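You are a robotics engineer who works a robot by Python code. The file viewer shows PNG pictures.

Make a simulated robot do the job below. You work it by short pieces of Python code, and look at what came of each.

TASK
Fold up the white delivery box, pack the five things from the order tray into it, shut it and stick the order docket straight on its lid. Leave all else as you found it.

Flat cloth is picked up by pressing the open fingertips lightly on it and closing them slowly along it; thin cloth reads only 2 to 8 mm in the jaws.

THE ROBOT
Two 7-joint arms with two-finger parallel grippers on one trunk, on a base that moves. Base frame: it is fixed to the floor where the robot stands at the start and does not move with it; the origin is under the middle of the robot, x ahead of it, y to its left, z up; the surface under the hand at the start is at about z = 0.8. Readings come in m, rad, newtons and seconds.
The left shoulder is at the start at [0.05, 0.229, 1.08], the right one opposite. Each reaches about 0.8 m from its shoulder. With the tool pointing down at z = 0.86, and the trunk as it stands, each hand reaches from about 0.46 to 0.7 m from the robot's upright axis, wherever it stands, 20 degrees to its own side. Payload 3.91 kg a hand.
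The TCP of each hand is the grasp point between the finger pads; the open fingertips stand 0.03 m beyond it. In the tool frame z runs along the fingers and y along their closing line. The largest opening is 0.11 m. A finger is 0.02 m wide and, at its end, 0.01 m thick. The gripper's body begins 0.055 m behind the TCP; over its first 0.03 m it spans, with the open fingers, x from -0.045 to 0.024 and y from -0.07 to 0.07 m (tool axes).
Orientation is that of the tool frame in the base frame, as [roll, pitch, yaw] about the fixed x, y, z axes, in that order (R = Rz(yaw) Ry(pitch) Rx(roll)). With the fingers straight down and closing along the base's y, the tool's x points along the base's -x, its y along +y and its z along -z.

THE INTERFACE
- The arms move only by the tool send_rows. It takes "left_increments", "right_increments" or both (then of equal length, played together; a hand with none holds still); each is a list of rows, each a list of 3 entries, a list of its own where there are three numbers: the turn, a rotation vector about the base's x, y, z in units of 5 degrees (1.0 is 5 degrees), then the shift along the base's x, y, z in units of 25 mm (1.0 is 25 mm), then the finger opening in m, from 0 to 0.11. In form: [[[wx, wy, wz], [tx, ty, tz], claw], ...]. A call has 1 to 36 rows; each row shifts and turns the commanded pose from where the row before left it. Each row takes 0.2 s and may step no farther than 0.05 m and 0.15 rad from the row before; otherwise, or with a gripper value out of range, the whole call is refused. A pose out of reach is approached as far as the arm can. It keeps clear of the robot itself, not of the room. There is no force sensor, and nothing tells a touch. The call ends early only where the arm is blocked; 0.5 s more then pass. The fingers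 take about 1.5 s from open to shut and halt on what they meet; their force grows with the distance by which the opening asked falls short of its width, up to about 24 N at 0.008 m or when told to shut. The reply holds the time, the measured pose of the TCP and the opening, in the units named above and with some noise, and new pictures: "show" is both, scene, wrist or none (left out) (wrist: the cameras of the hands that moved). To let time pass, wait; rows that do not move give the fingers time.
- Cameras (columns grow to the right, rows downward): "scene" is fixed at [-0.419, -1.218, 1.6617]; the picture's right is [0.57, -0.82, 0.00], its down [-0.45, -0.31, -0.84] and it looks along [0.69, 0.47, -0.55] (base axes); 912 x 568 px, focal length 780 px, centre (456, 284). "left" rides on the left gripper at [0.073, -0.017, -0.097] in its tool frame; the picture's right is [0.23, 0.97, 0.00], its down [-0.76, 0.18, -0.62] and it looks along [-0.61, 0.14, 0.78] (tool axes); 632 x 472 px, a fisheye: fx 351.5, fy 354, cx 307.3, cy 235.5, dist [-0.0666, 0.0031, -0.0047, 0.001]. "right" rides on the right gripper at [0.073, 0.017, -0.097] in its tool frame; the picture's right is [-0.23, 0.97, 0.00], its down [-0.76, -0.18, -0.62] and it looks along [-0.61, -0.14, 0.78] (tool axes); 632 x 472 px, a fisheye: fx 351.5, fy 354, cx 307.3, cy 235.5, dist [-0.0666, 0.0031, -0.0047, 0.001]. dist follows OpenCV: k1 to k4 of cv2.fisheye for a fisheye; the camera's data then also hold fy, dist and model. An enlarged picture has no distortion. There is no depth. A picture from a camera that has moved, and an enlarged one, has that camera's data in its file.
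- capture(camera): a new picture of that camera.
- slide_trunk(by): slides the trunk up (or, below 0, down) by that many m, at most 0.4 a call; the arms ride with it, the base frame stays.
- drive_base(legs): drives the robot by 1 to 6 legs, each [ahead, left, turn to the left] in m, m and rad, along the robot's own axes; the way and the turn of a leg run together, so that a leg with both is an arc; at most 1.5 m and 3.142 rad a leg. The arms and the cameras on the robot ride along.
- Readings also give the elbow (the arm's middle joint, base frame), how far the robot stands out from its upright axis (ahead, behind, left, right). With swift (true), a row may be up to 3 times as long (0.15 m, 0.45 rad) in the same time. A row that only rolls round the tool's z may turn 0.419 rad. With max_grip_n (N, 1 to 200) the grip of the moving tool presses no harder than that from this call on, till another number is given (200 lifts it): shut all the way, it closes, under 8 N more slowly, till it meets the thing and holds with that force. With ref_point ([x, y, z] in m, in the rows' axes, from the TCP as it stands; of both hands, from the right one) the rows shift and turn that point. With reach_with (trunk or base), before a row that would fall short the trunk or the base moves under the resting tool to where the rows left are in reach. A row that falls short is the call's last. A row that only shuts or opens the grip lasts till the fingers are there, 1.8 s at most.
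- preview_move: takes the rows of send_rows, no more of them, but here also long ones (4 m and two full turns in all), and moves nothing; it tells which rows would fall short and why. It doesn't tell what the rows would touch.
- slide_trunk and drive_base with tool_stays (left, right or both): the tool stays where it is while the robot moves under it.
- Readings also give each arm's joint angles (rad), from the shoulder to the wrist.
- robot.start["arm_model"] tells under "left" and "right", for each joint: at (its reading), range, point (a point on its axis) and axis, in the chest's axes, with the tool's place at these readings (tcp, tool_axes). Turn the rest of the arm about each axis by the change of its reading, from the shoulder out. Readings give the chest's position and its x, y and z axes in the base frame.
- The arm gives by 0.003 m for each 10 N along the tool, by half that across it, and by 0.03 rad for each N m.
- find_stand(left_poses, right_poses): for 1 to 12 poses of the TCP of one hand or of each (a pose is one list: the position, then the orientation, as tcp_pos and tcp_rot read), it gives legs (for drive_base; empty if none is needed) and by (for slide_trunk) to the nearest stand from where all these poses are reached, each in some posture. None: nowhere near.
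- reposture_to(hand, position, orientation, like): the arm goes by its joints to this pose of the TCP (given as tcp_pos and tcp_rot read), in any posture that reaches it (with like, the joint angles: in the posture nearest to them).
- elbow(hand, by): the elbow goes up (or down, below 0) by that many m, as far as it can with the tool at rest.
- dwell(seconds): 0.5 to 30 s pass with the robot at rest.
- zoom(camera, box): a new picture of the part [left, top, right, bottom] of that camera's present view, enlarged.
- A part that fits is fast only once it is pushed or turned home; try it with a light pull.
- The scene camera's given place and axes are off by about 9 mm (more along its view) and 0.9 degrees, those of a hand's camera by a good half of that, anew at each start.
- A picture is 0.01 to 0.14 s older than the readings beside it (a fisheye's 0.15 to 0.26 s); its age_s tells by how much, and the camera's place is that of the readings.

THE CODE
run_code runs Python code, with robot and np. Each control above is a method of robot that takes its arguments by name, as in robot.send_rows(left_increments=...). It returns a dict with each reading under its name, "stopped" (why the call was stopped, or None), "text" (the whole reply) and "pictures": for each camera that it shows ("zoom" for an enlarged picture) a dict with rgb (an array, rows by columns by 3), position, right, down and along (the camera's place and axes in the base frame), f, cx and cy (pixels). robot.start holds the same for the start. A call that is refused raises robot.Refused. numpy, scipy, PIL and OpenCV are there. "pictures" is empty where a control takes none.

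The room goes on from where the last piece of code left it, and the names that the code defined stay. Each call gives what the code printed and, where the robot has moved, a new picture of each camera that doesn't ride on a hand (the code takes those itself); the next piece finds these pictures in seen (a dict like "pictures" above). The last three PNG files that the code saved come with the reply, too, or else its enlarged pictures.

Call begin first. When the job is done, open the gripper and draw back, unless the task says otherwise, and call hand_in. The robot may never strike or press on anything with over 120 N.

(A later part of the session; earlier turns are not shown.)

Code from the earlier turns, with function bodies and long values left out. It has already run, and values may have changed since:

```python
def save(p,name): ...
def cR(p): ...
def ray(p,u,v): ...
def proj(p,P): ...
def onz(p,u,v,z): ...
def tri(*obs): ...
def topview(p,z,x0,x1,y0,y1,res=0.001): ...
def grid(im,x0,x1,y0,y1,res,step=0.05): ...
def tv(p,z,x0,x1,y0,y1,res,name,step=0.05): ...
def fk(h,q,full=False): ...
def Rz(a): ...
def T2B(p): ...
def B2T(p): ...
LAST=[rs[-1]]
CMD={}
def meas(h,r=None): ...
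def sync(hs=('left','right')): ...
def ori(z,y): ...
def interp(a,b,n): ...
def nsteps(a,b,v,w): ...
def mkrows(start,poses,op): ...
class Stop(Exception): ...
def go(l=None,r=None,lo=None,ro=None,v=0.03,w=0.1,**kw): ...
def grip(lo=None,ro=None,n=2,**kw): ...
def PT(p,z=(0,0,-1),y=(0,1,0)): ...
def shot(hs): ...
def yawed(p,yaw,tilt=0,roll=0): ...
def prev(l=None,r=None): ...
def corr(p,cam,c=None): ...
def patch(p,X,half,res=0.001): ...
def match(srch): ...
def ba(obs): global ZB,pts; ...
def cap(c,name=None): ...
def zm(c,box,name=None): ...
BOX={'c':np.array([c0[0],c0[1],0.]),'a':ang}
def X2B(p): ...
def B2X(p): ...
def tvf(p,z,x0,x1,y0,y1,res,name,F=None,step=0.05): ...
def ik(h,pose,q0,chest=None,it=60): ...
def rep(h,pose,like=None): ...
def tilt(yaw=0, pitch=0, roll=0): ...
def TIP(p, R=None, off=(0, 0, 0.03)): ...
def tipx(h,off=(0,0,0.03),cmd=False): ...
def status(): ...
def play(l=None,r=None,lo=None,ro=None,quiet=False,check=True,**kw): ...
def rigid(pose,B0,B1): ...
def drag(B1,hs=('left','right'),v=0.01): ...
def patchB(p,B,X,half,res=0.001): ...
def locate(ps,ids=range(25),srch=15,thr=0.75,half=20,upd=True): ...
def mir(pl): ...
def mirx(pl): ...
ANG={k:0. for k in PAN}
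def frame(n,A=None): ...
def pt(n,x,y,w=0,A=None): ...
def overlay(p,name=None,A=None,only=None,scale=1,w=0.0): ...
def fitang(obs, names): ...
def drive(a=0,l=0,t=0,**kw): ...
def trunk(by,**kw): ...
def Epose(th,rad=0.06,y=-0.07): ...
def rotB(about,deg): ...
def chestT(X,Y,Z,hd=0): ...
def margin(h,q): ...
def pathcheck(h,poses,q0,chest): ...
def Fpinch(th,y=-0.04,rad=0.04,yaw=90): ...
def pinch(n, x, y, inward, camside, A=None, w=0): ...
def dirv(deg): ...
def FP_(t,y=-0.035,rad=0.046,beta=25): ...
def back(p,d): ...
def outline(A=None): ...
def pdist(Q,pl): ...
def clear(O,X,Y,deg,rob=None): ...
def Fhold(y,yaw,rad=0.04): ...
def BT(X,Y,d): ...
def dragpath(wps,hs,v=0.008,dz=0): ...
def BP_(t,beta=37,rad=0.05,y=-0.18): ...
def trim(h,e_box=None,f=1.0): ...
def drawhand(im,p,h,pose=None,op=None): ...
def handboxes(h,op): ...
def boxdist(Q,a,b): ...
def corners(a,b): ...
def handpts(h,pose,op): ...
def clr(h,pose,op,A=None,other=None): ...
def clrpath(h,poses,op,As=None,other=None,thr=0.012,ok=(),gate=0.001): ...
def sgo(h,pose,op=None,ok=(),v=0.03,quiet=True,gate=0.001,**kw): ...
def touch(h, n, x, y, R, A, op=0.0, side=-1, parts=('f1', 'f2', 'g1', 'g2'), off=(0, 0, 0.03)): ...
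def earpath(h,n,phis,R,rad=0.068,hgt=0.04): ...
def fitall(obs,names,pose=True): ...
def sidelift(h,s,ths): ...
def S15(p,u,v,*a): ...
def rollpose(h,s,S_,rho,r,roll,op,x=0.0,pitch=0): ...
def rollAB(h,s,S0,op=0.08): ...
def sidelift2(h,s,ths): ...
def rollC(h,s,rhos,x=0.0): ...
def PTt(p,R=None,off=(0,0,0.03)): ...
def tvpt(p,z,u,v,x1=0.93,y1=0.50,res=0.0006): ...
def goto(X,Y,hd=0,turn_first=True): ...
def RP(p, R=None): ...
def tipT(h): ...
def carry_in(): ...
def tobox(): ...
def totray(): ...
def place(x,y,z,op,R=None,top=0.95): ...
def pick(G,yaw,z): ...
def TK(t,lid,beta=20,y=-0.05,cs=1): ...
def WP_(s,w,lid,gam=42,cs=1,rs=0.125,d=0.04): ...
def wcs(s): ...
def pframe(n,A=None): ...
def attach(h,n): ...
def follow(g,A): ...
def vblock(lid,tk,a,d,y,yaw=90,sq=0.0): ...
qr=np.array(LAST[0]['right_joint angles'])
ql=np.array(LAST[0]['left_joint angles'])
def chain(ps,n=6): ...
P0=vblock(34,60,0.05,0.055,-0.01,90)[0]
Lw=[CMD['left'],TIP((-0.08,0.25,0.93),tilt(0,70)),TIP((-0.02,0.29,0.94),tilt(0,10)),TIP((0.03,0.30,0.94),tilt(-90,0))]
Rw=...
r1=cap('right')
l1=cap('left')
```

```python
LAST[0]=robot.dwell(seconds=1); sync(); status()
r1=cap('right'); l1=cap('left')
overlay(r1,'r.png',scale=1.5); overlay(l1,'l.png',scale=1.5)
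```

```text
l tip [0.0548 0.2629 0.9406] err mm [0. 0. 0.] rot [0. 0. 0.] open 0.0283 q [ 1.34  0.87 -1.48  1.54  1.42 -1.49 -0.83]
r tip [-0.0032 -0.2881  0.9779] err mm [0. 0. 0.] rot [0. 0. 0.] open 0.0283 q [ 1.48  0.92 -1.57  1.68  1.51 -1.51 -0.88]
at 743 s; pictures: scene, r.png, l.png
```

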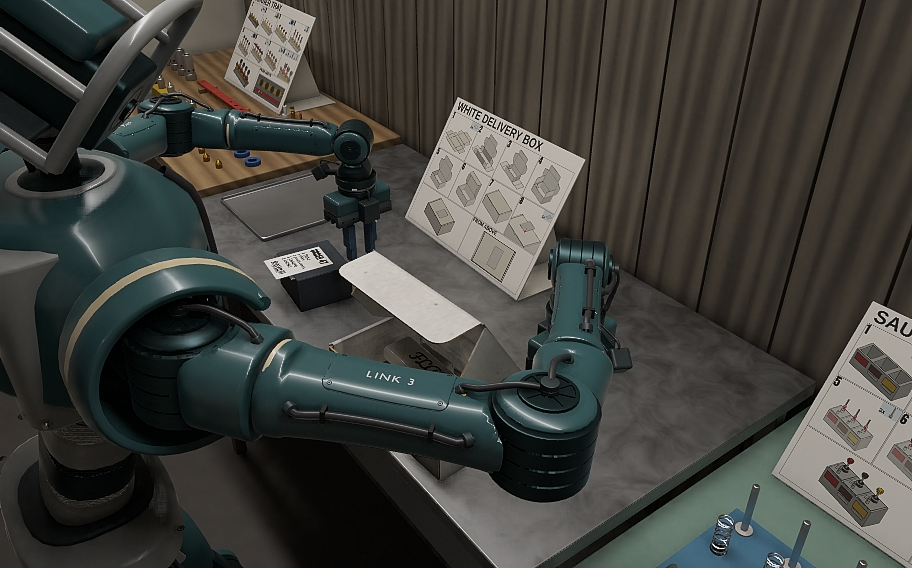

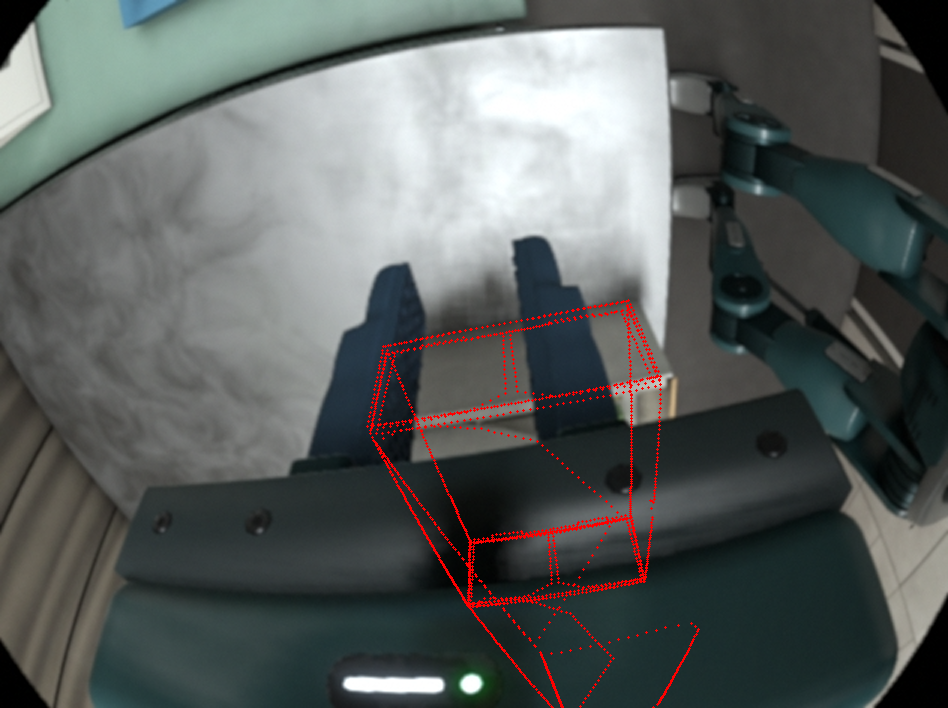

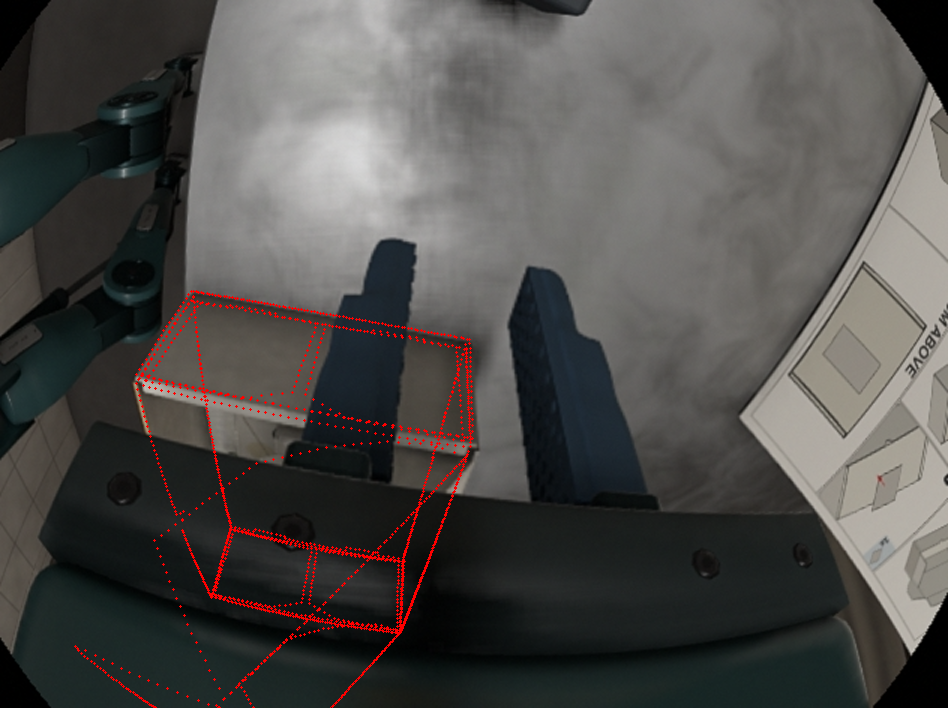

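```python
Y0=-0.015
P0,w0,_,_=vblock(34,60,0.05,0.055,Y0,90)
sgo('left',TIP((0.11,0.25,0.92),tilt(-135,0)),0.028)
for p in [TIP((-0.01,-0.24,1.06),tilt(90,-20)),back(P0,0.055),back(P0,0.012)]:
    sgo('right',p,w0)
status()
r1=cap('right'); overlay(r1,'r.png',scale=1.5)
b=zm('scene',[300,230,560,490]); overlay(b,'b.png',scale=1.5)
```

```text
l tip [0.1102 0.2488 0.9204] err mm [ 0.1 -1.2  0.4] rot [-0.  -0.   0.1] open 0.0283 q [ 1.32  0.69 -1.47  1.23  1.41 -1.45 -1.74]
r tip [-0.0143 -0.0168  1.0241] err mm [-1.3 -1.8  0.3] rot [-0.  -0.  -0.1] open 0.0926 q [ 1.57  0.06 -1.62  1.02  1.94 -1.8  -0.65]
at 750 s; pictures: scene, r.png, b.png
```

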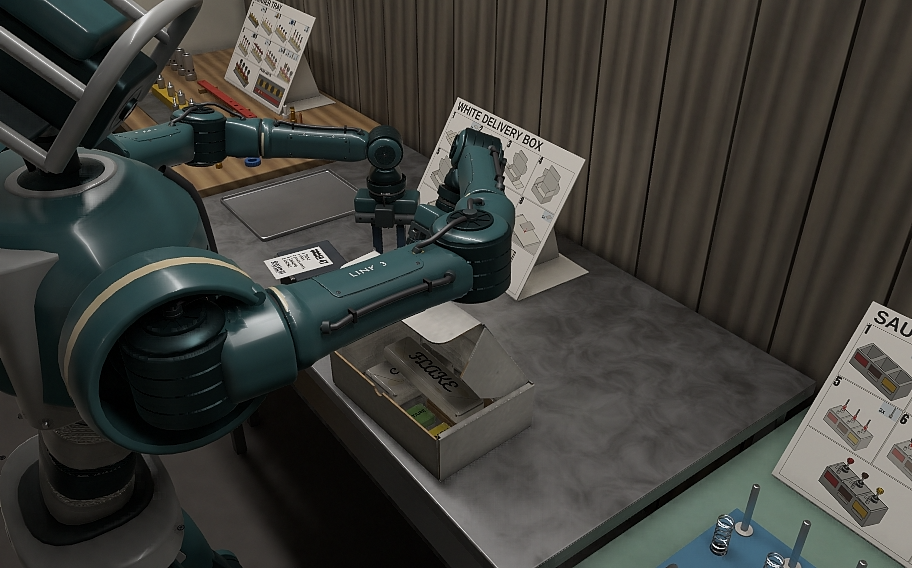

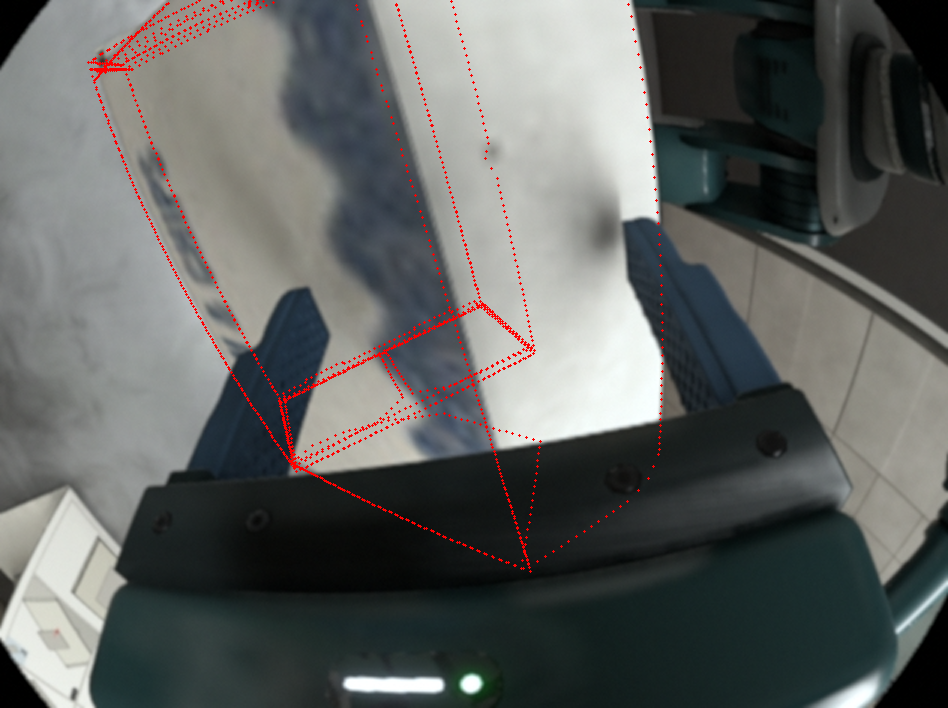

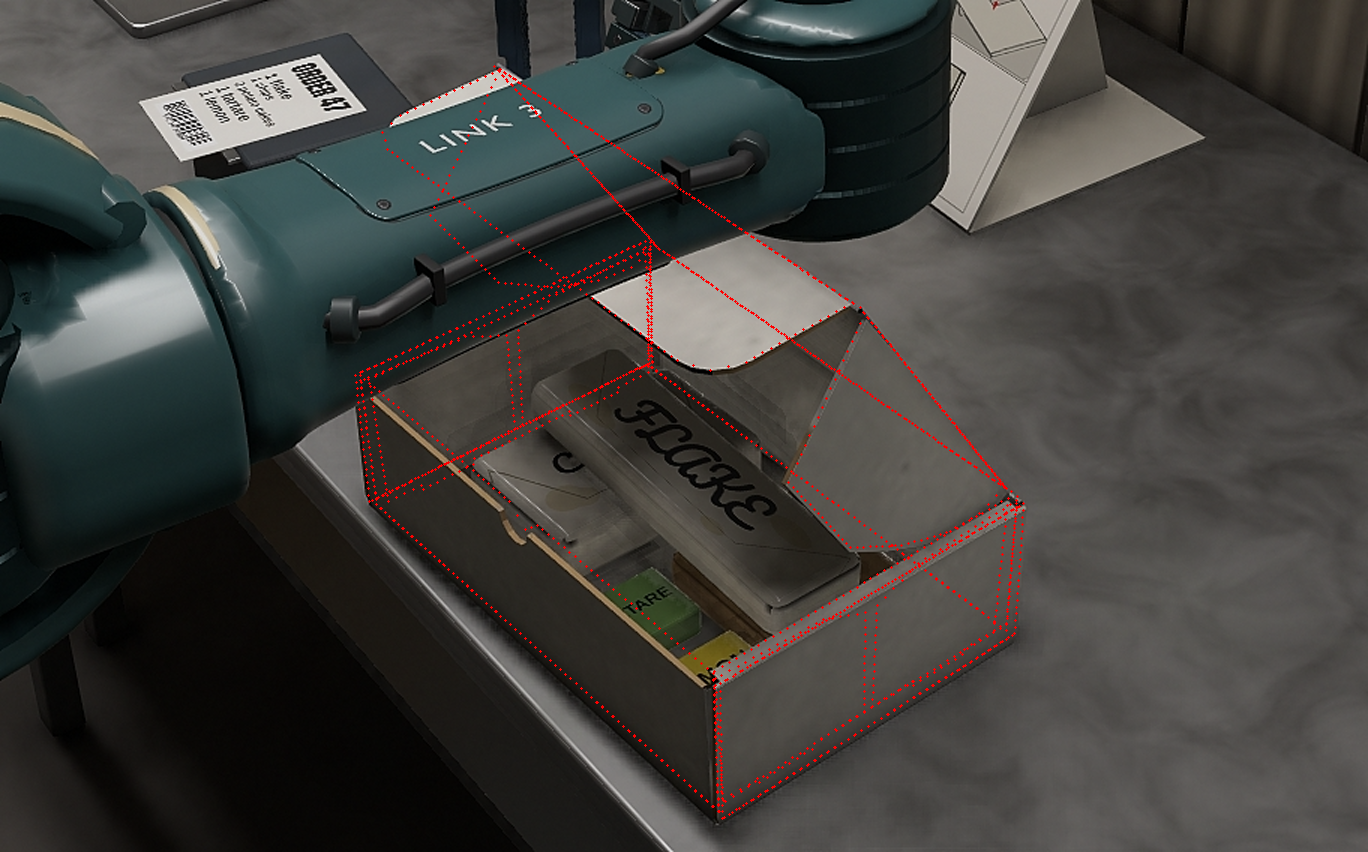

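```python
go(r=P0,v=0.006,quiet=True)
ls=np.linspace(34,57,15)[1:]
V=[vblock(a_,60,0.05,0.055,Y0,90) for a_ in ls]
clrpath('right',[v[0] for v in V],w0,[{'lid':a_} for a_ in ls],other=('left',CMD['left'],0.028),ok=('f-lid','f-tuck'))
play(r=[v[0] for v in V],ro=w0)
ANG['lid']=57
r1=cap('right'); overlay(r1,'r.png',scale=1.5)
b=zm('scene',[300,230,560,490]); overlay(b,'b.png',scale=1.5)
```

```text
right clear: f-tuck 0@10, f-lid 1@2
l tip [0.11   0.2487 0.9203] err mm [-0.  -1.3  0.3] rot [-0.  -0.   0.1] open 0.0283 q [ 1.32  0.68 -1.47  1.23  1.41 -1.45 -1.74]
r tip [-0.0607 -0.0147  0.9604] err mm [-1.1  0.3  0.6] rot [0.1 0.1 0.1] open 0.0927 q [ 1.55  0.27 -1.73  1.68  1.57 -1.42 -0.23]
at 754 s; pictures: scene, r.png, b.png
```

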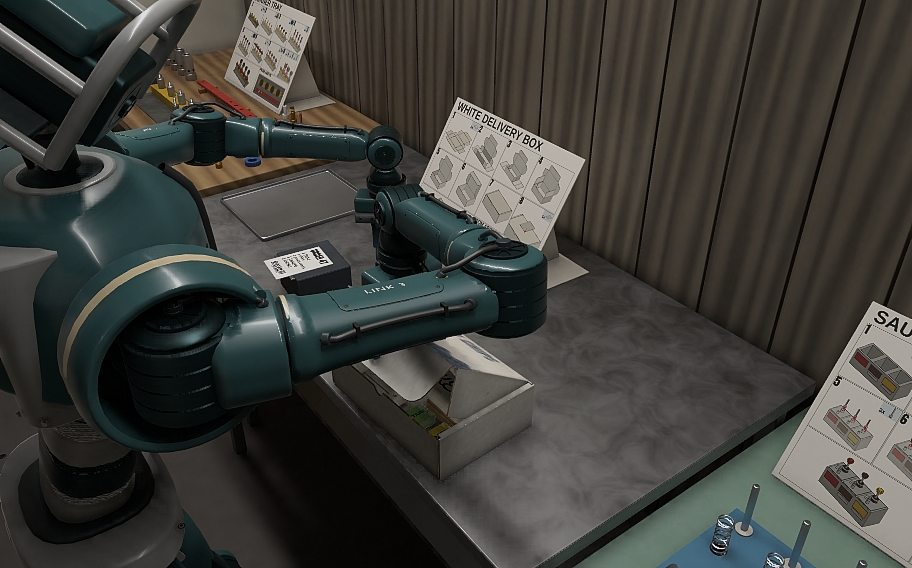

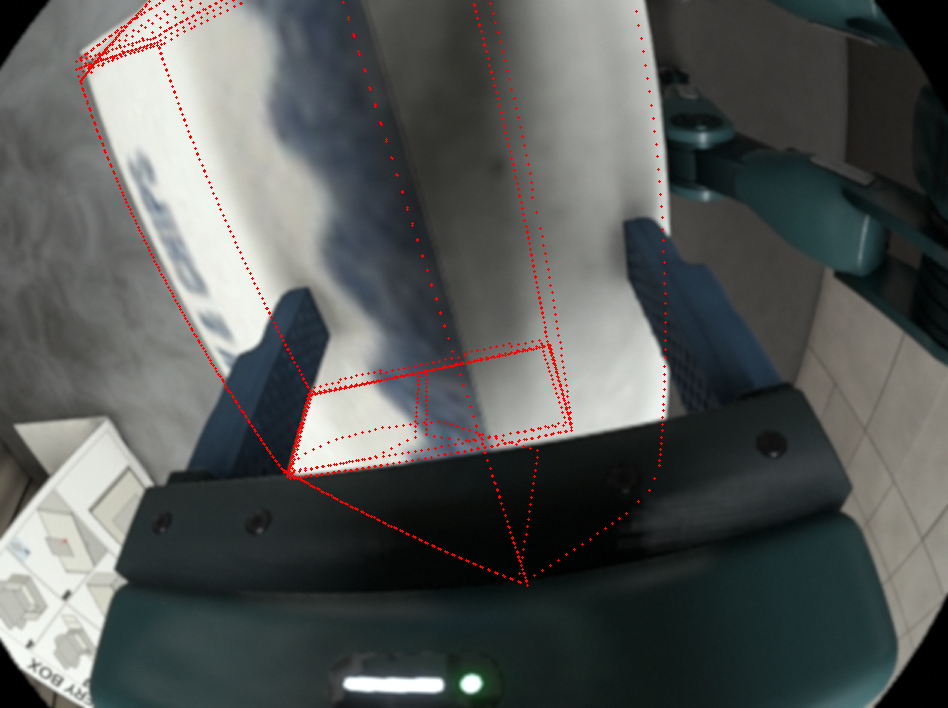

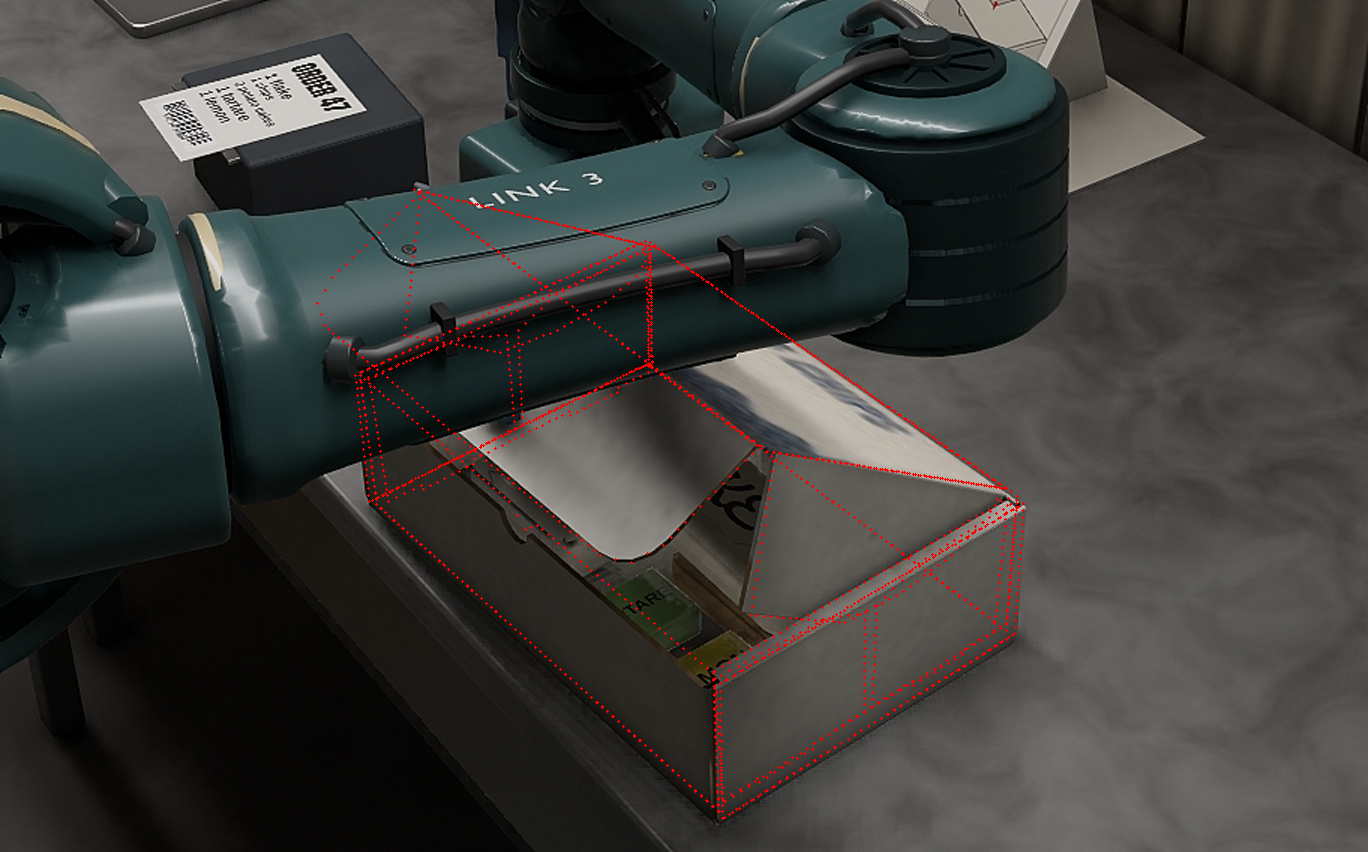

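```python
sgo('left',TIP((0.125,0.17,0.87),tilt(-178,0)),0.11)
sgo('left',TIP((0.122,0.025,0.85),tilt(-180,0)),0.11)
status()
l1=cap('left'); overlay(l1,'l.png',scale=1.5)
```

```text
l tip [0.1218 0.0226 0.8506] err mm [-0.1 -2.6  0.6] rot [0.3 0.2 0.2] open 0.1098 q [ 1.26 -0.   -1.55  0.62  1.37 -1.34 -2.42]
r tip [-0.0592 -0.0153  0.9605] err mm [ 0.4 -0.3  0.7] rot [0.1 0.2 0.2] open 0.0927 q [ 1.56  0.27 -1.74  1.68  1.58 -1.41 -0.23]
at 757 s; pictures: scene, l.png
```

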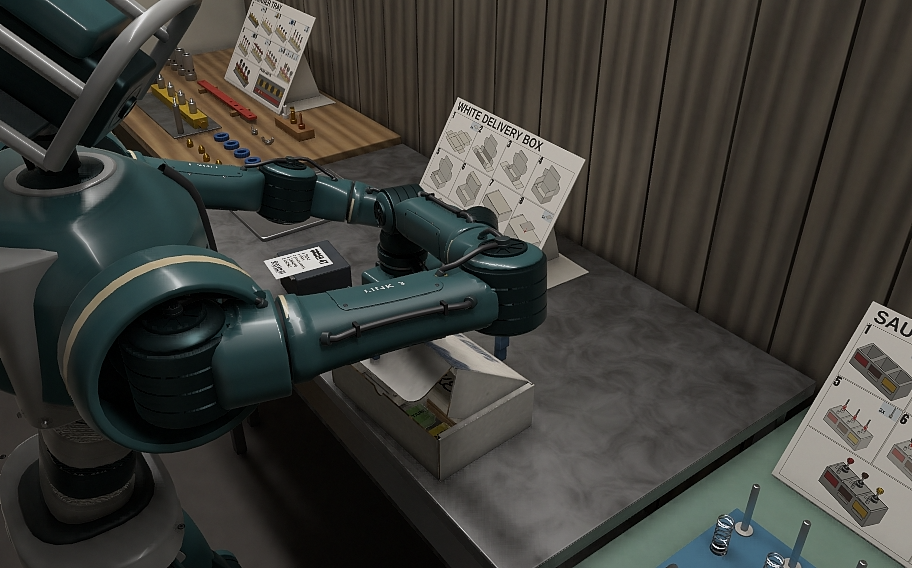

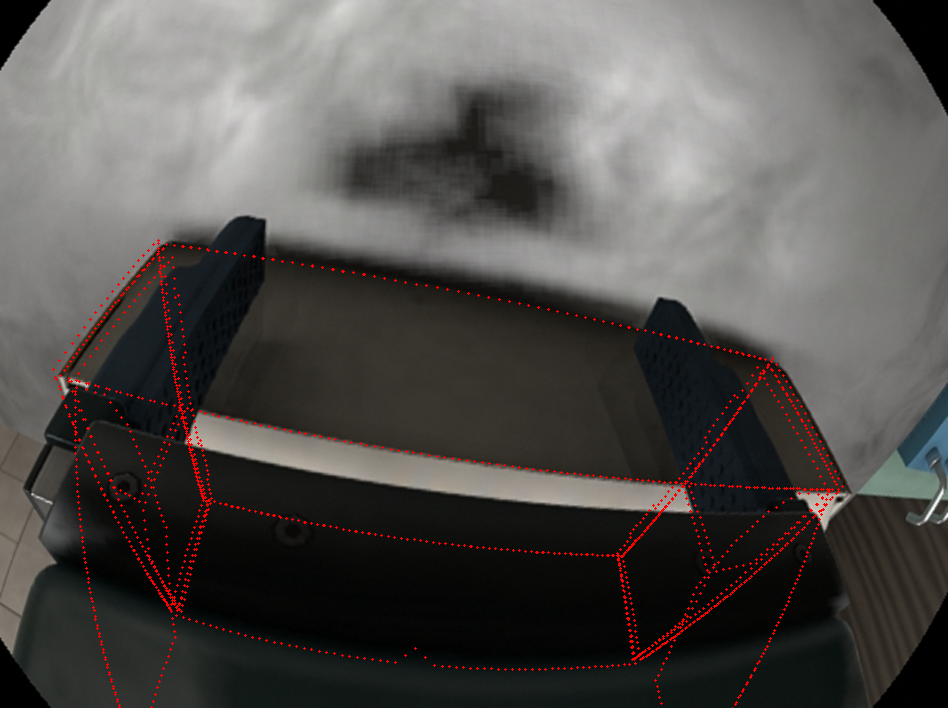

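```python
sgo('left',TIP((0.1035,0.025,0.85),tilt(-180,0)),0.11,ok=('f-B','g-B','g-lid','f-lid'),v=0.008)
ts=np.linspace(60,104,16)[1:]
V=[vblock(57,t_,0.05,0.055,Y0,90,sq=0.001) for t_ in ts]
clrpath('right',[v[0] for v in V],[v[1] for v in V],[{'tuck':t_} for t_ in ts],other=('left',CMD['left'],0.11),ok=('f-lid','f-tuck'))
print([round(v[1],4) for v in V])
play(r=[v[0] for v in V],ro=[v[1] for v in V])
ANG['tuck']=104
r1=cap('right'); overlay(r1,'r.png',scale=1.5)
b=zm('scene',[300,290,560,490]); overlay(b,'b.png',scale=1.5)
```

```text
left clear: g-B -1@1, g-lid -1@1, f-B 0@1
right clear: f-tuck -0@14, f-lid 1@0
[np.float64(0.0902), np.float64(0.0888), np.float64(0.0874), np.float64(0.0859), np.float64(0.0844), np.float64(0.0828), np.float64(0.0811), np.float64(0.0794), np.float64(0.0777), np.float64(0.0759), np.float64(0.074), np.float64(0.0721), np.float64(0.0702), np.float64(0.0682), np.float64(0.0661)]
l tip [0.1054 0.0237 0.8486] err mm [ 2.  -1.4 -1.4] rot [0.3 0.1 0.2] open 0.1098 q [ 1.25  0.08 -1.56  0.8   1.34 -1.35 -2.32]
r tip [-0.0458 -0.015   0.9459] err mm [-0.9 -0.1  0.5] rot [0.2 0.8 0.3] open 0.0667 q [ 1.59  0.28 -1.88  1.94  1.1  -1.31  0.13]
at 762 s; pictures: scene, r.png, b.png
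```

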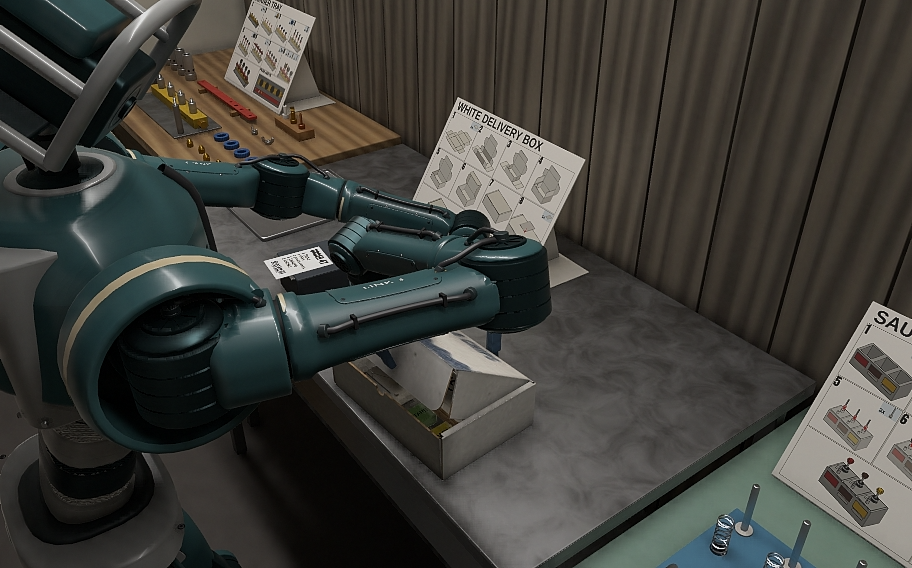

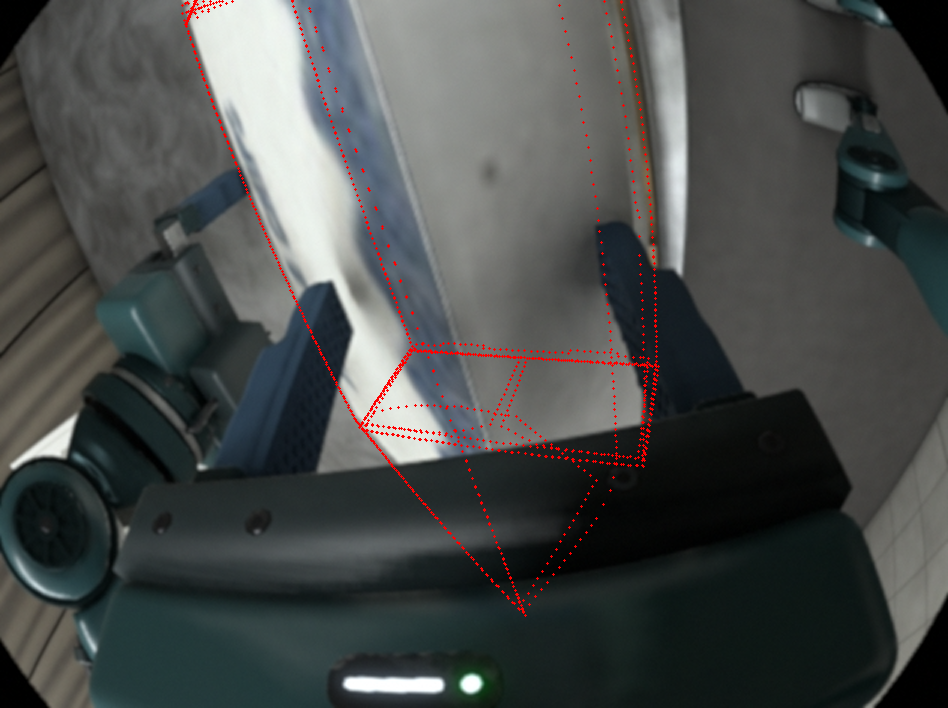

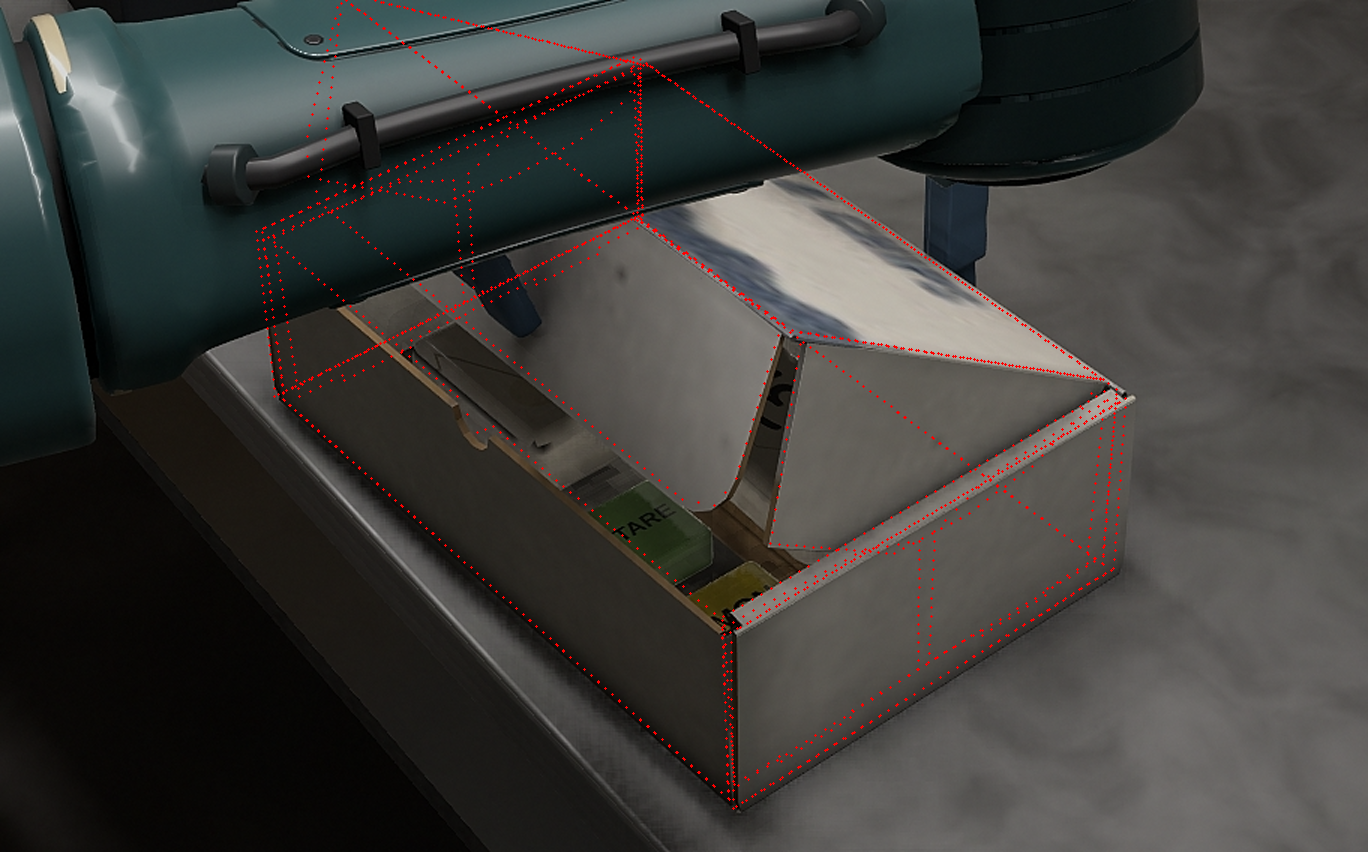

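```python
z=zm('right',[330,0,500,200],'z.png')
overlay(z,'zo.png',only=['F','tuck'],w=-0.0015)
```

```text
at 762 s; pictures: z.png, zo.png
```

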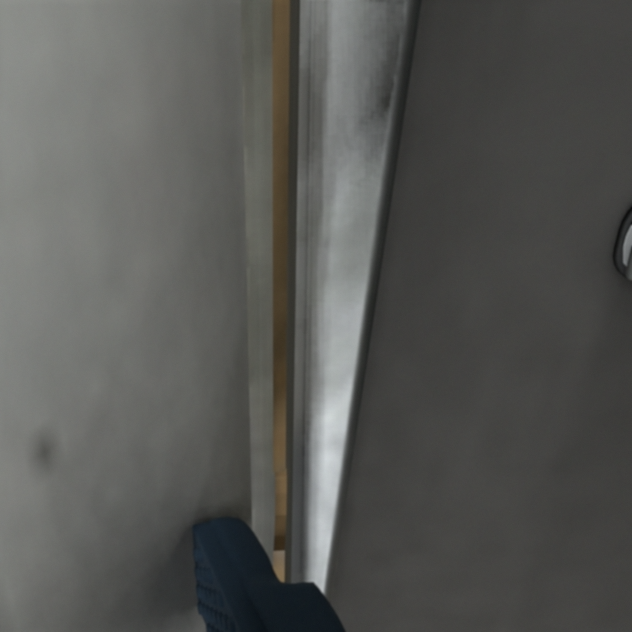

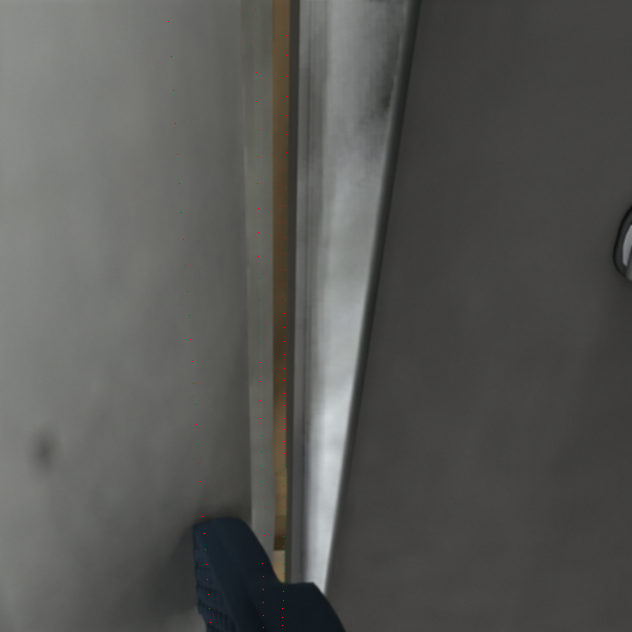

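```python
def xz_line(p,u,v):
    o,d=ray(p,u,v); Rb=Rz(BOX['a']); return B2X(o),Rb.T@d
def xz_int(a,b_):
    (o1,d1),(o2,d2)=a,b_
    s=np.linalg.solve(np.array([[d1[0],-d2[0]],[d1[2],-d2[2]]]),(o2-o1)[[0,2]])
    return (o1+s[0]*d1).round(4),(o2+s[1]*d2).round(4)
print('tip',xz_int(xz_line(z,248,300),xz_line(b,560/1.5,410/1.5)))
print('wall inner top',xz_int(xz_line(z,273,300),xz_line(b,600/1.5,520/1.5)))
print('crease',xz_int(xz_line(r1,425/1.5,230/1.5),xz_line(b,700/1.5,270/1.5)))
print('model',pt('tuck',0.43,0,-0.0015),pt('F',-0.175,0.05,0.0015),pt('lid',0.352,0,-0.0015))
print(xz_line(z,248,300))
b2=zm('scene',[370,320,480,440],'b2.png')
```

```text
tip (array([-0.0961, -0.0616,  0.9263]), array([-0.0961, -0.0588,  0.9263]))
wall inner top (array([-0.0968, -0.0532,  0.8919]), array([-0.0968, -0.0801,  0.8919]))
crease (array([-0.0877, -0.0711,  1.0214]), array([-0.0877, -0.1259,  1.0214]))
model [-0.0837  0.      0.9117] [-0.0905  0.05    0.886 ] [-0.0548  0.      0.9858]
(array([-0.1121, -0.0913,  1.0608]), array([ 0.1155,  0.214 , -0.97  ]))
at 762 s; pictures: b2.png
```

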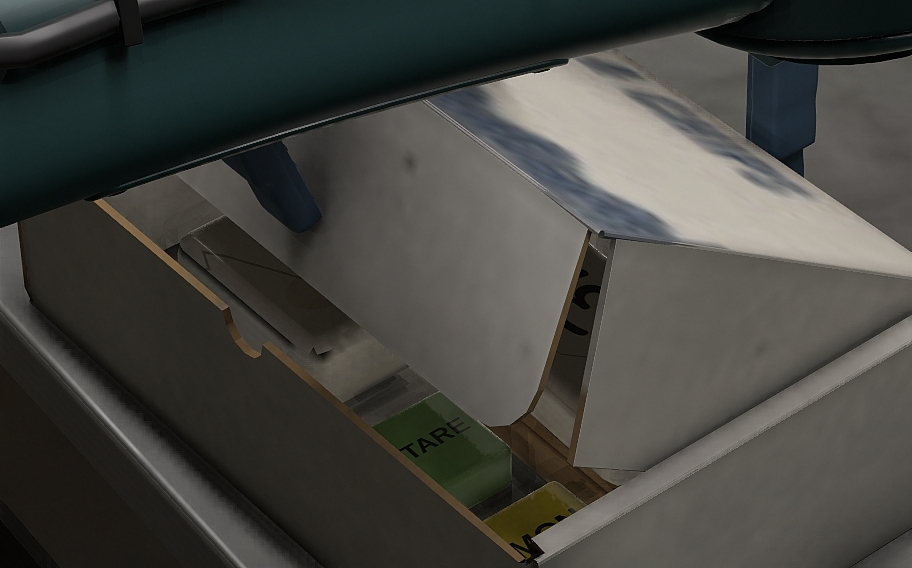

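```python
def vmove(a0,t0,a1,t1,n=6,sq=0.001):
    V=[vblock(a_,t_,0.05,0.055,Y0,90,sq=sq) for a_,t_ in zip(np.linspace(a0,a1,n+1)[1:],np.linspace(t0,t1,n+1)[1:])]
    play(r=[v[0] for v in V],ro=[v[1] for v in V])
vmove(57,104,62,109,8)
ANG['lid']=62; ANG['tuck']=104
z=zm('right',[330,0,500,200],'z.png')
b2=zm('scene',[370,320,480,440],'b2.png')
```

```text
l tip [0.1053 0.0237 0.8485] err mm [ 1.9 -1.4 -1.5] rot [0.3 0.1 0.2] open 0.1098 q [ 1.25  0.08 -1.56  0.8   1.34 -1.35 -2.32]
r tip [-0.0498 -0.0149  0.9337] err mm [-2.7  0.1  0.8] rot [-0.1  0.1  0. ] open 0.0627 q [ 1.56  0.25 -1.94  2.    0.88 -1.35  0.29]
at 764 s; pictures: scene, z.png, b2.png
```

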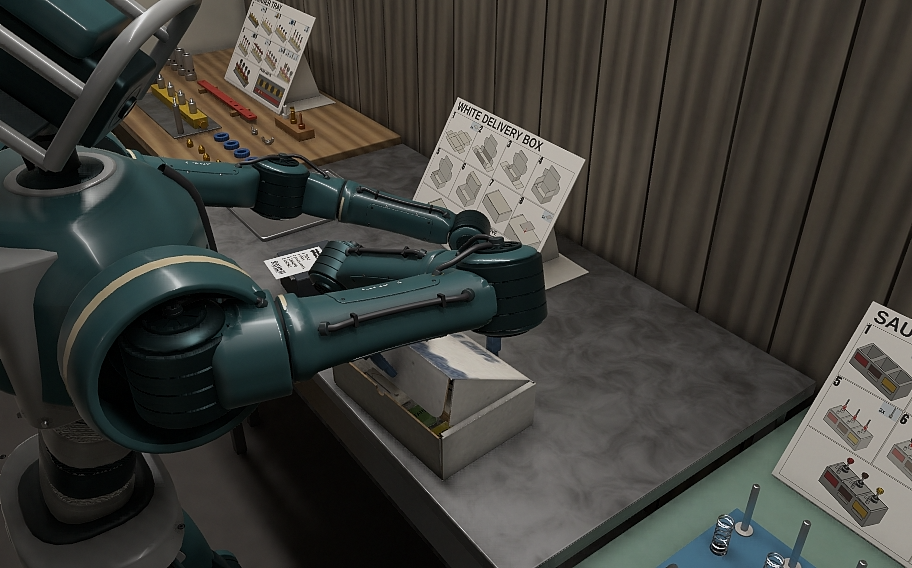

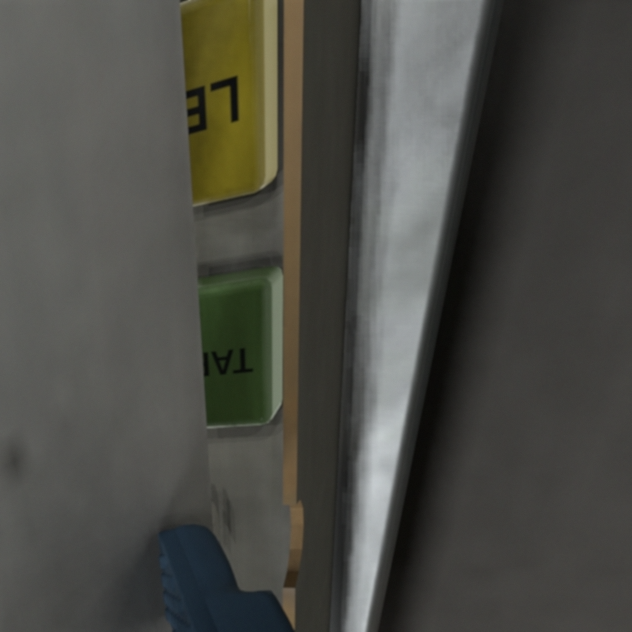

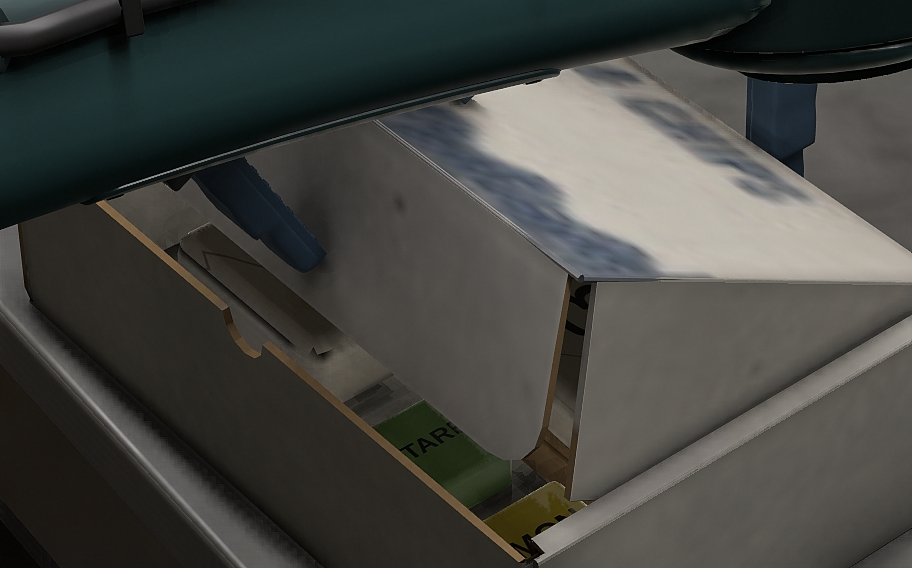

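```python
vmove(62,109,68.5,106,8)
ANG['lid']=68.5; ANG['tuck']=105
b2=zm('scene',[370,320,480,440],'b2.png')
z=zm('right',[330,0,500,200],'z.png')
```

```text
l tip [0.1051 0.0234 0.8484] err mm [ 1.6 -1.7 -1.6] rot [0.3 0.1 0.2] open 0.1098 q [ 1.25  0.08 -1.56  0.81  1.34 -1.35 -2.32]
r tip [-0.0551 -0.016   0.9183] err mm [-2.2 -1.1  1.3] rot [ 0.  -0.   0.2] open 0.0645 q [ 1.51  0.23 -2.    2.04  0.72 -1.39  0.39]
at 766 s; pictures: scene, b2.png, z.png
```

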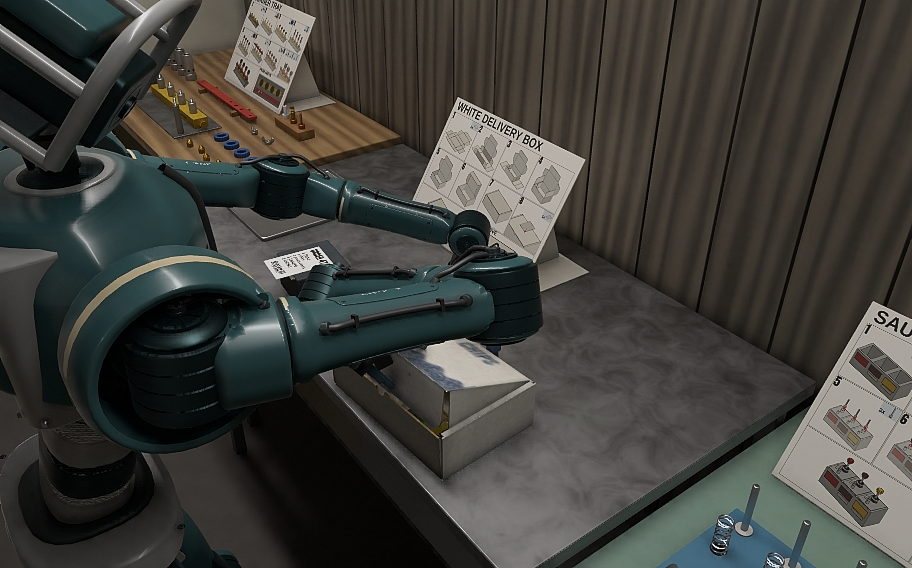

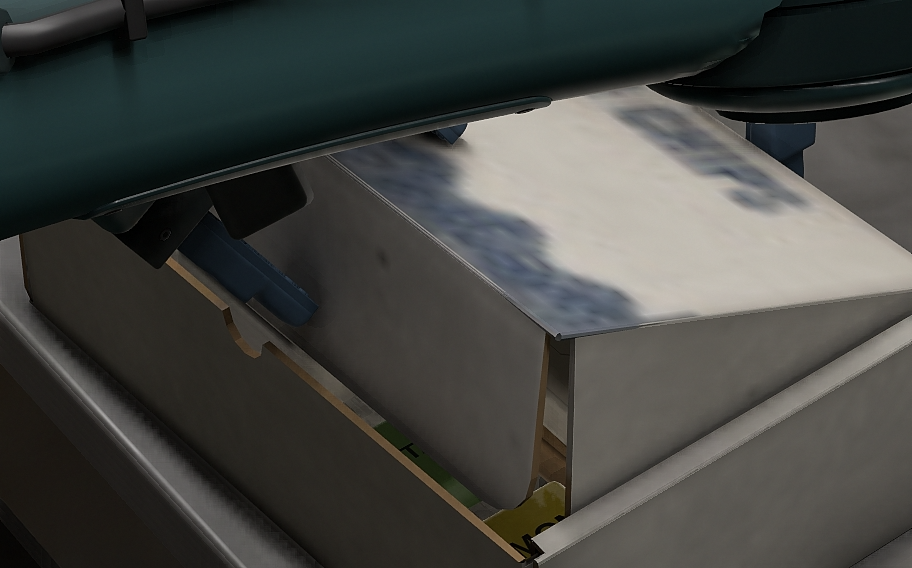

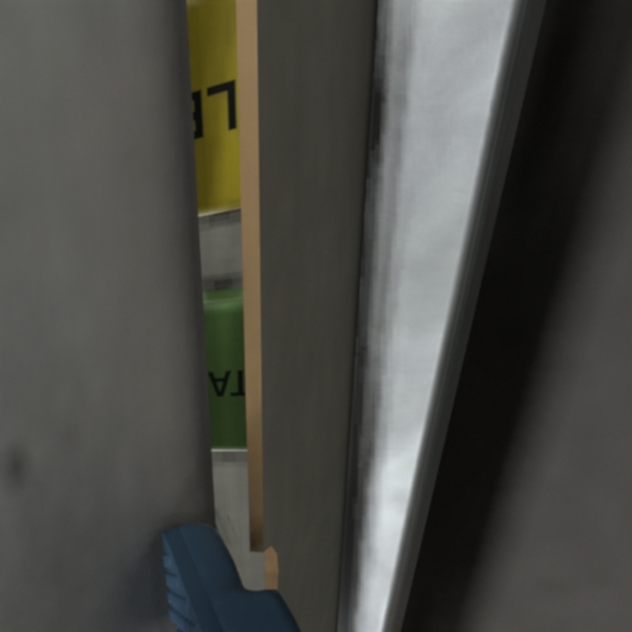

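```python
vmove(68.5,106,69.8,105,2)
def upper(lid,p,w,a=0.05,y=Y0,dz=0):
    Pu=pt('lid',0.352-a,y,-0.0015,{'lid':lid})+[0,0,dz]
    return TIP(Pu-w/2*np.array([np.cos(np.radians(p)),0,np.sin(np.radians(p))]),tilt(90,p))
_,w1,p1,_=vblock(69.8,105,0.05,0.055,Y0,90,sq=0.001)
ps=np.linspace(p1,8,11)[1:]; ws=[w1]*4+list(np.linspace(w1,0.085,7)[1:]); ls=np.linspace(69.8,72,11)[1:]
PP=[upper(a_,p_,w_) for a_,p_,w_ in zip(ls,ps,ws)]
clrpath('right',PP,ws,[{'lid':a_} for a_ in ls],other=('left',CMD['left'],0.11),ok=('f-lid','f-tuck'))
play(r=PP,ro=ws)
ANG['lid']=72; ANG['tuck']=97
b2=zm('scene',[370,320,480,440],'b2.png')
r1=cap('right','r.png')
```

```text
l tip [0.1051 0.0238 0.8485] err mm [ 1.7 -1.4 -1.5] rot [0.3 0.1 0.2] open 0.1098 q [ 1.25  0.08 -1.56  0.81  1.34 -1.35 -2.32]
r tip [-0.0551 -0.0154  0.9143] err mm [-0.9 -0.5  0.6] rot [0.1 0.1 0.3] open 0.0659 q [ 1.5   0.23 -2.01  2.04  0.69 -1.39  0.4 ]
right clear: f-lid 1@9, f-tuck 2@0, f-F 5@0
l tip [0.1054 0.0237 0.8481] err mm [ 2.  -1.4 -1.9] rot [0.3 0.1 0.3] open 0.1098 q [ 1.25  0.08 -1.56  0.81  1.34 -1.35 -2.31]
r tip [-0.0717 -0.0156  0.9228] err mm [-1.1 -0.8  0.6] rot [ 0.3 -0.2 -0. ] open 0.0858 q [ 1.53  0.28 -1.85  1.85  1.3  -1.3  -0.01]
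at 769 s; pictures: scene, b2.png, r.png
```

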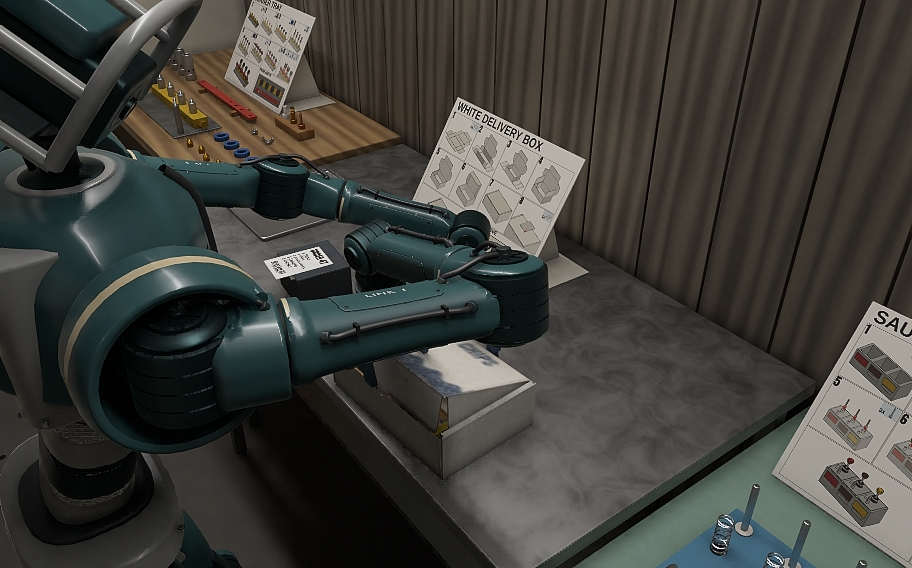

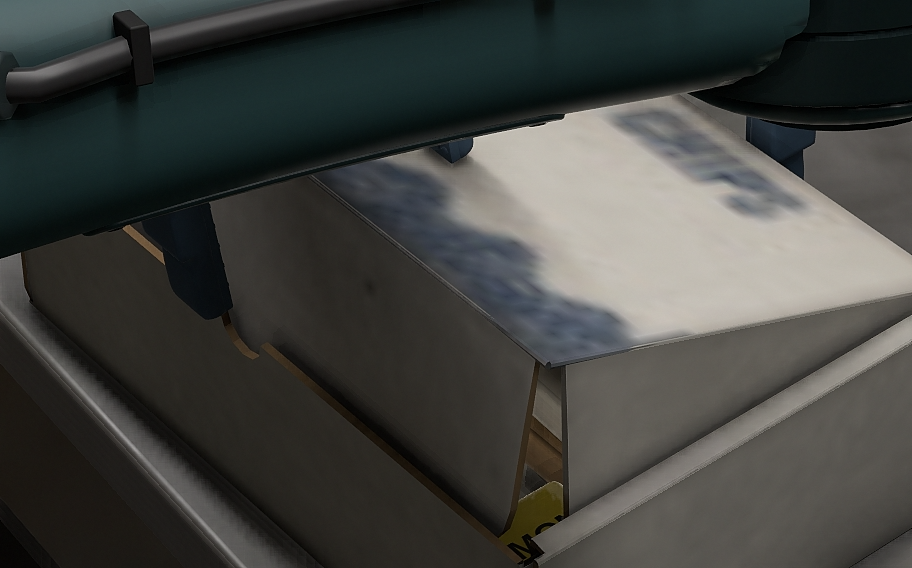

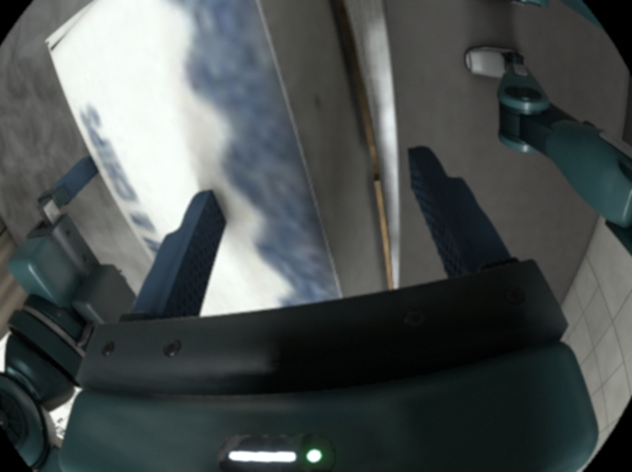

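```python
ls=np.linspace(72,88,15)[1:]
PP=[upper(a_,8,0.085) for a_ in ls]
clrpath('right',PP,0.085,[{'lid':a_,'tuck':92} for a_ in ls],other=('left',CMD['left'],0.11),ok=('f-lid','f-tuck'))
play(r=PP,ro=0.085)
ANG['lid']=88; ANG['tuck']=90
b2=zm('scene',[370,320,550,490],'b2.png')
r1=cap('right','r.png')
```

```text
right clear: f-lid 0@13
l tip [0.1053 0.0235 0.8484] err mm [ 1.8 -1.6 -1.6] rot [0.3 0.1 0.2] open 0.1098 q [ 1.25  0.08 -1.56  0.8   1.34 -1.34 -2.32]
r tip [-0.0795 -0.0154  0.8872] err mm [-1.8 -0.6 -0.1] rot [ 0.3 -0.3 -0.2] open 0.085 q [ 1.47  0.26 -1.91  1.83  1.22 -1.24  0.03]
at 772 s; pictures: scene, b2.png, r.png
```

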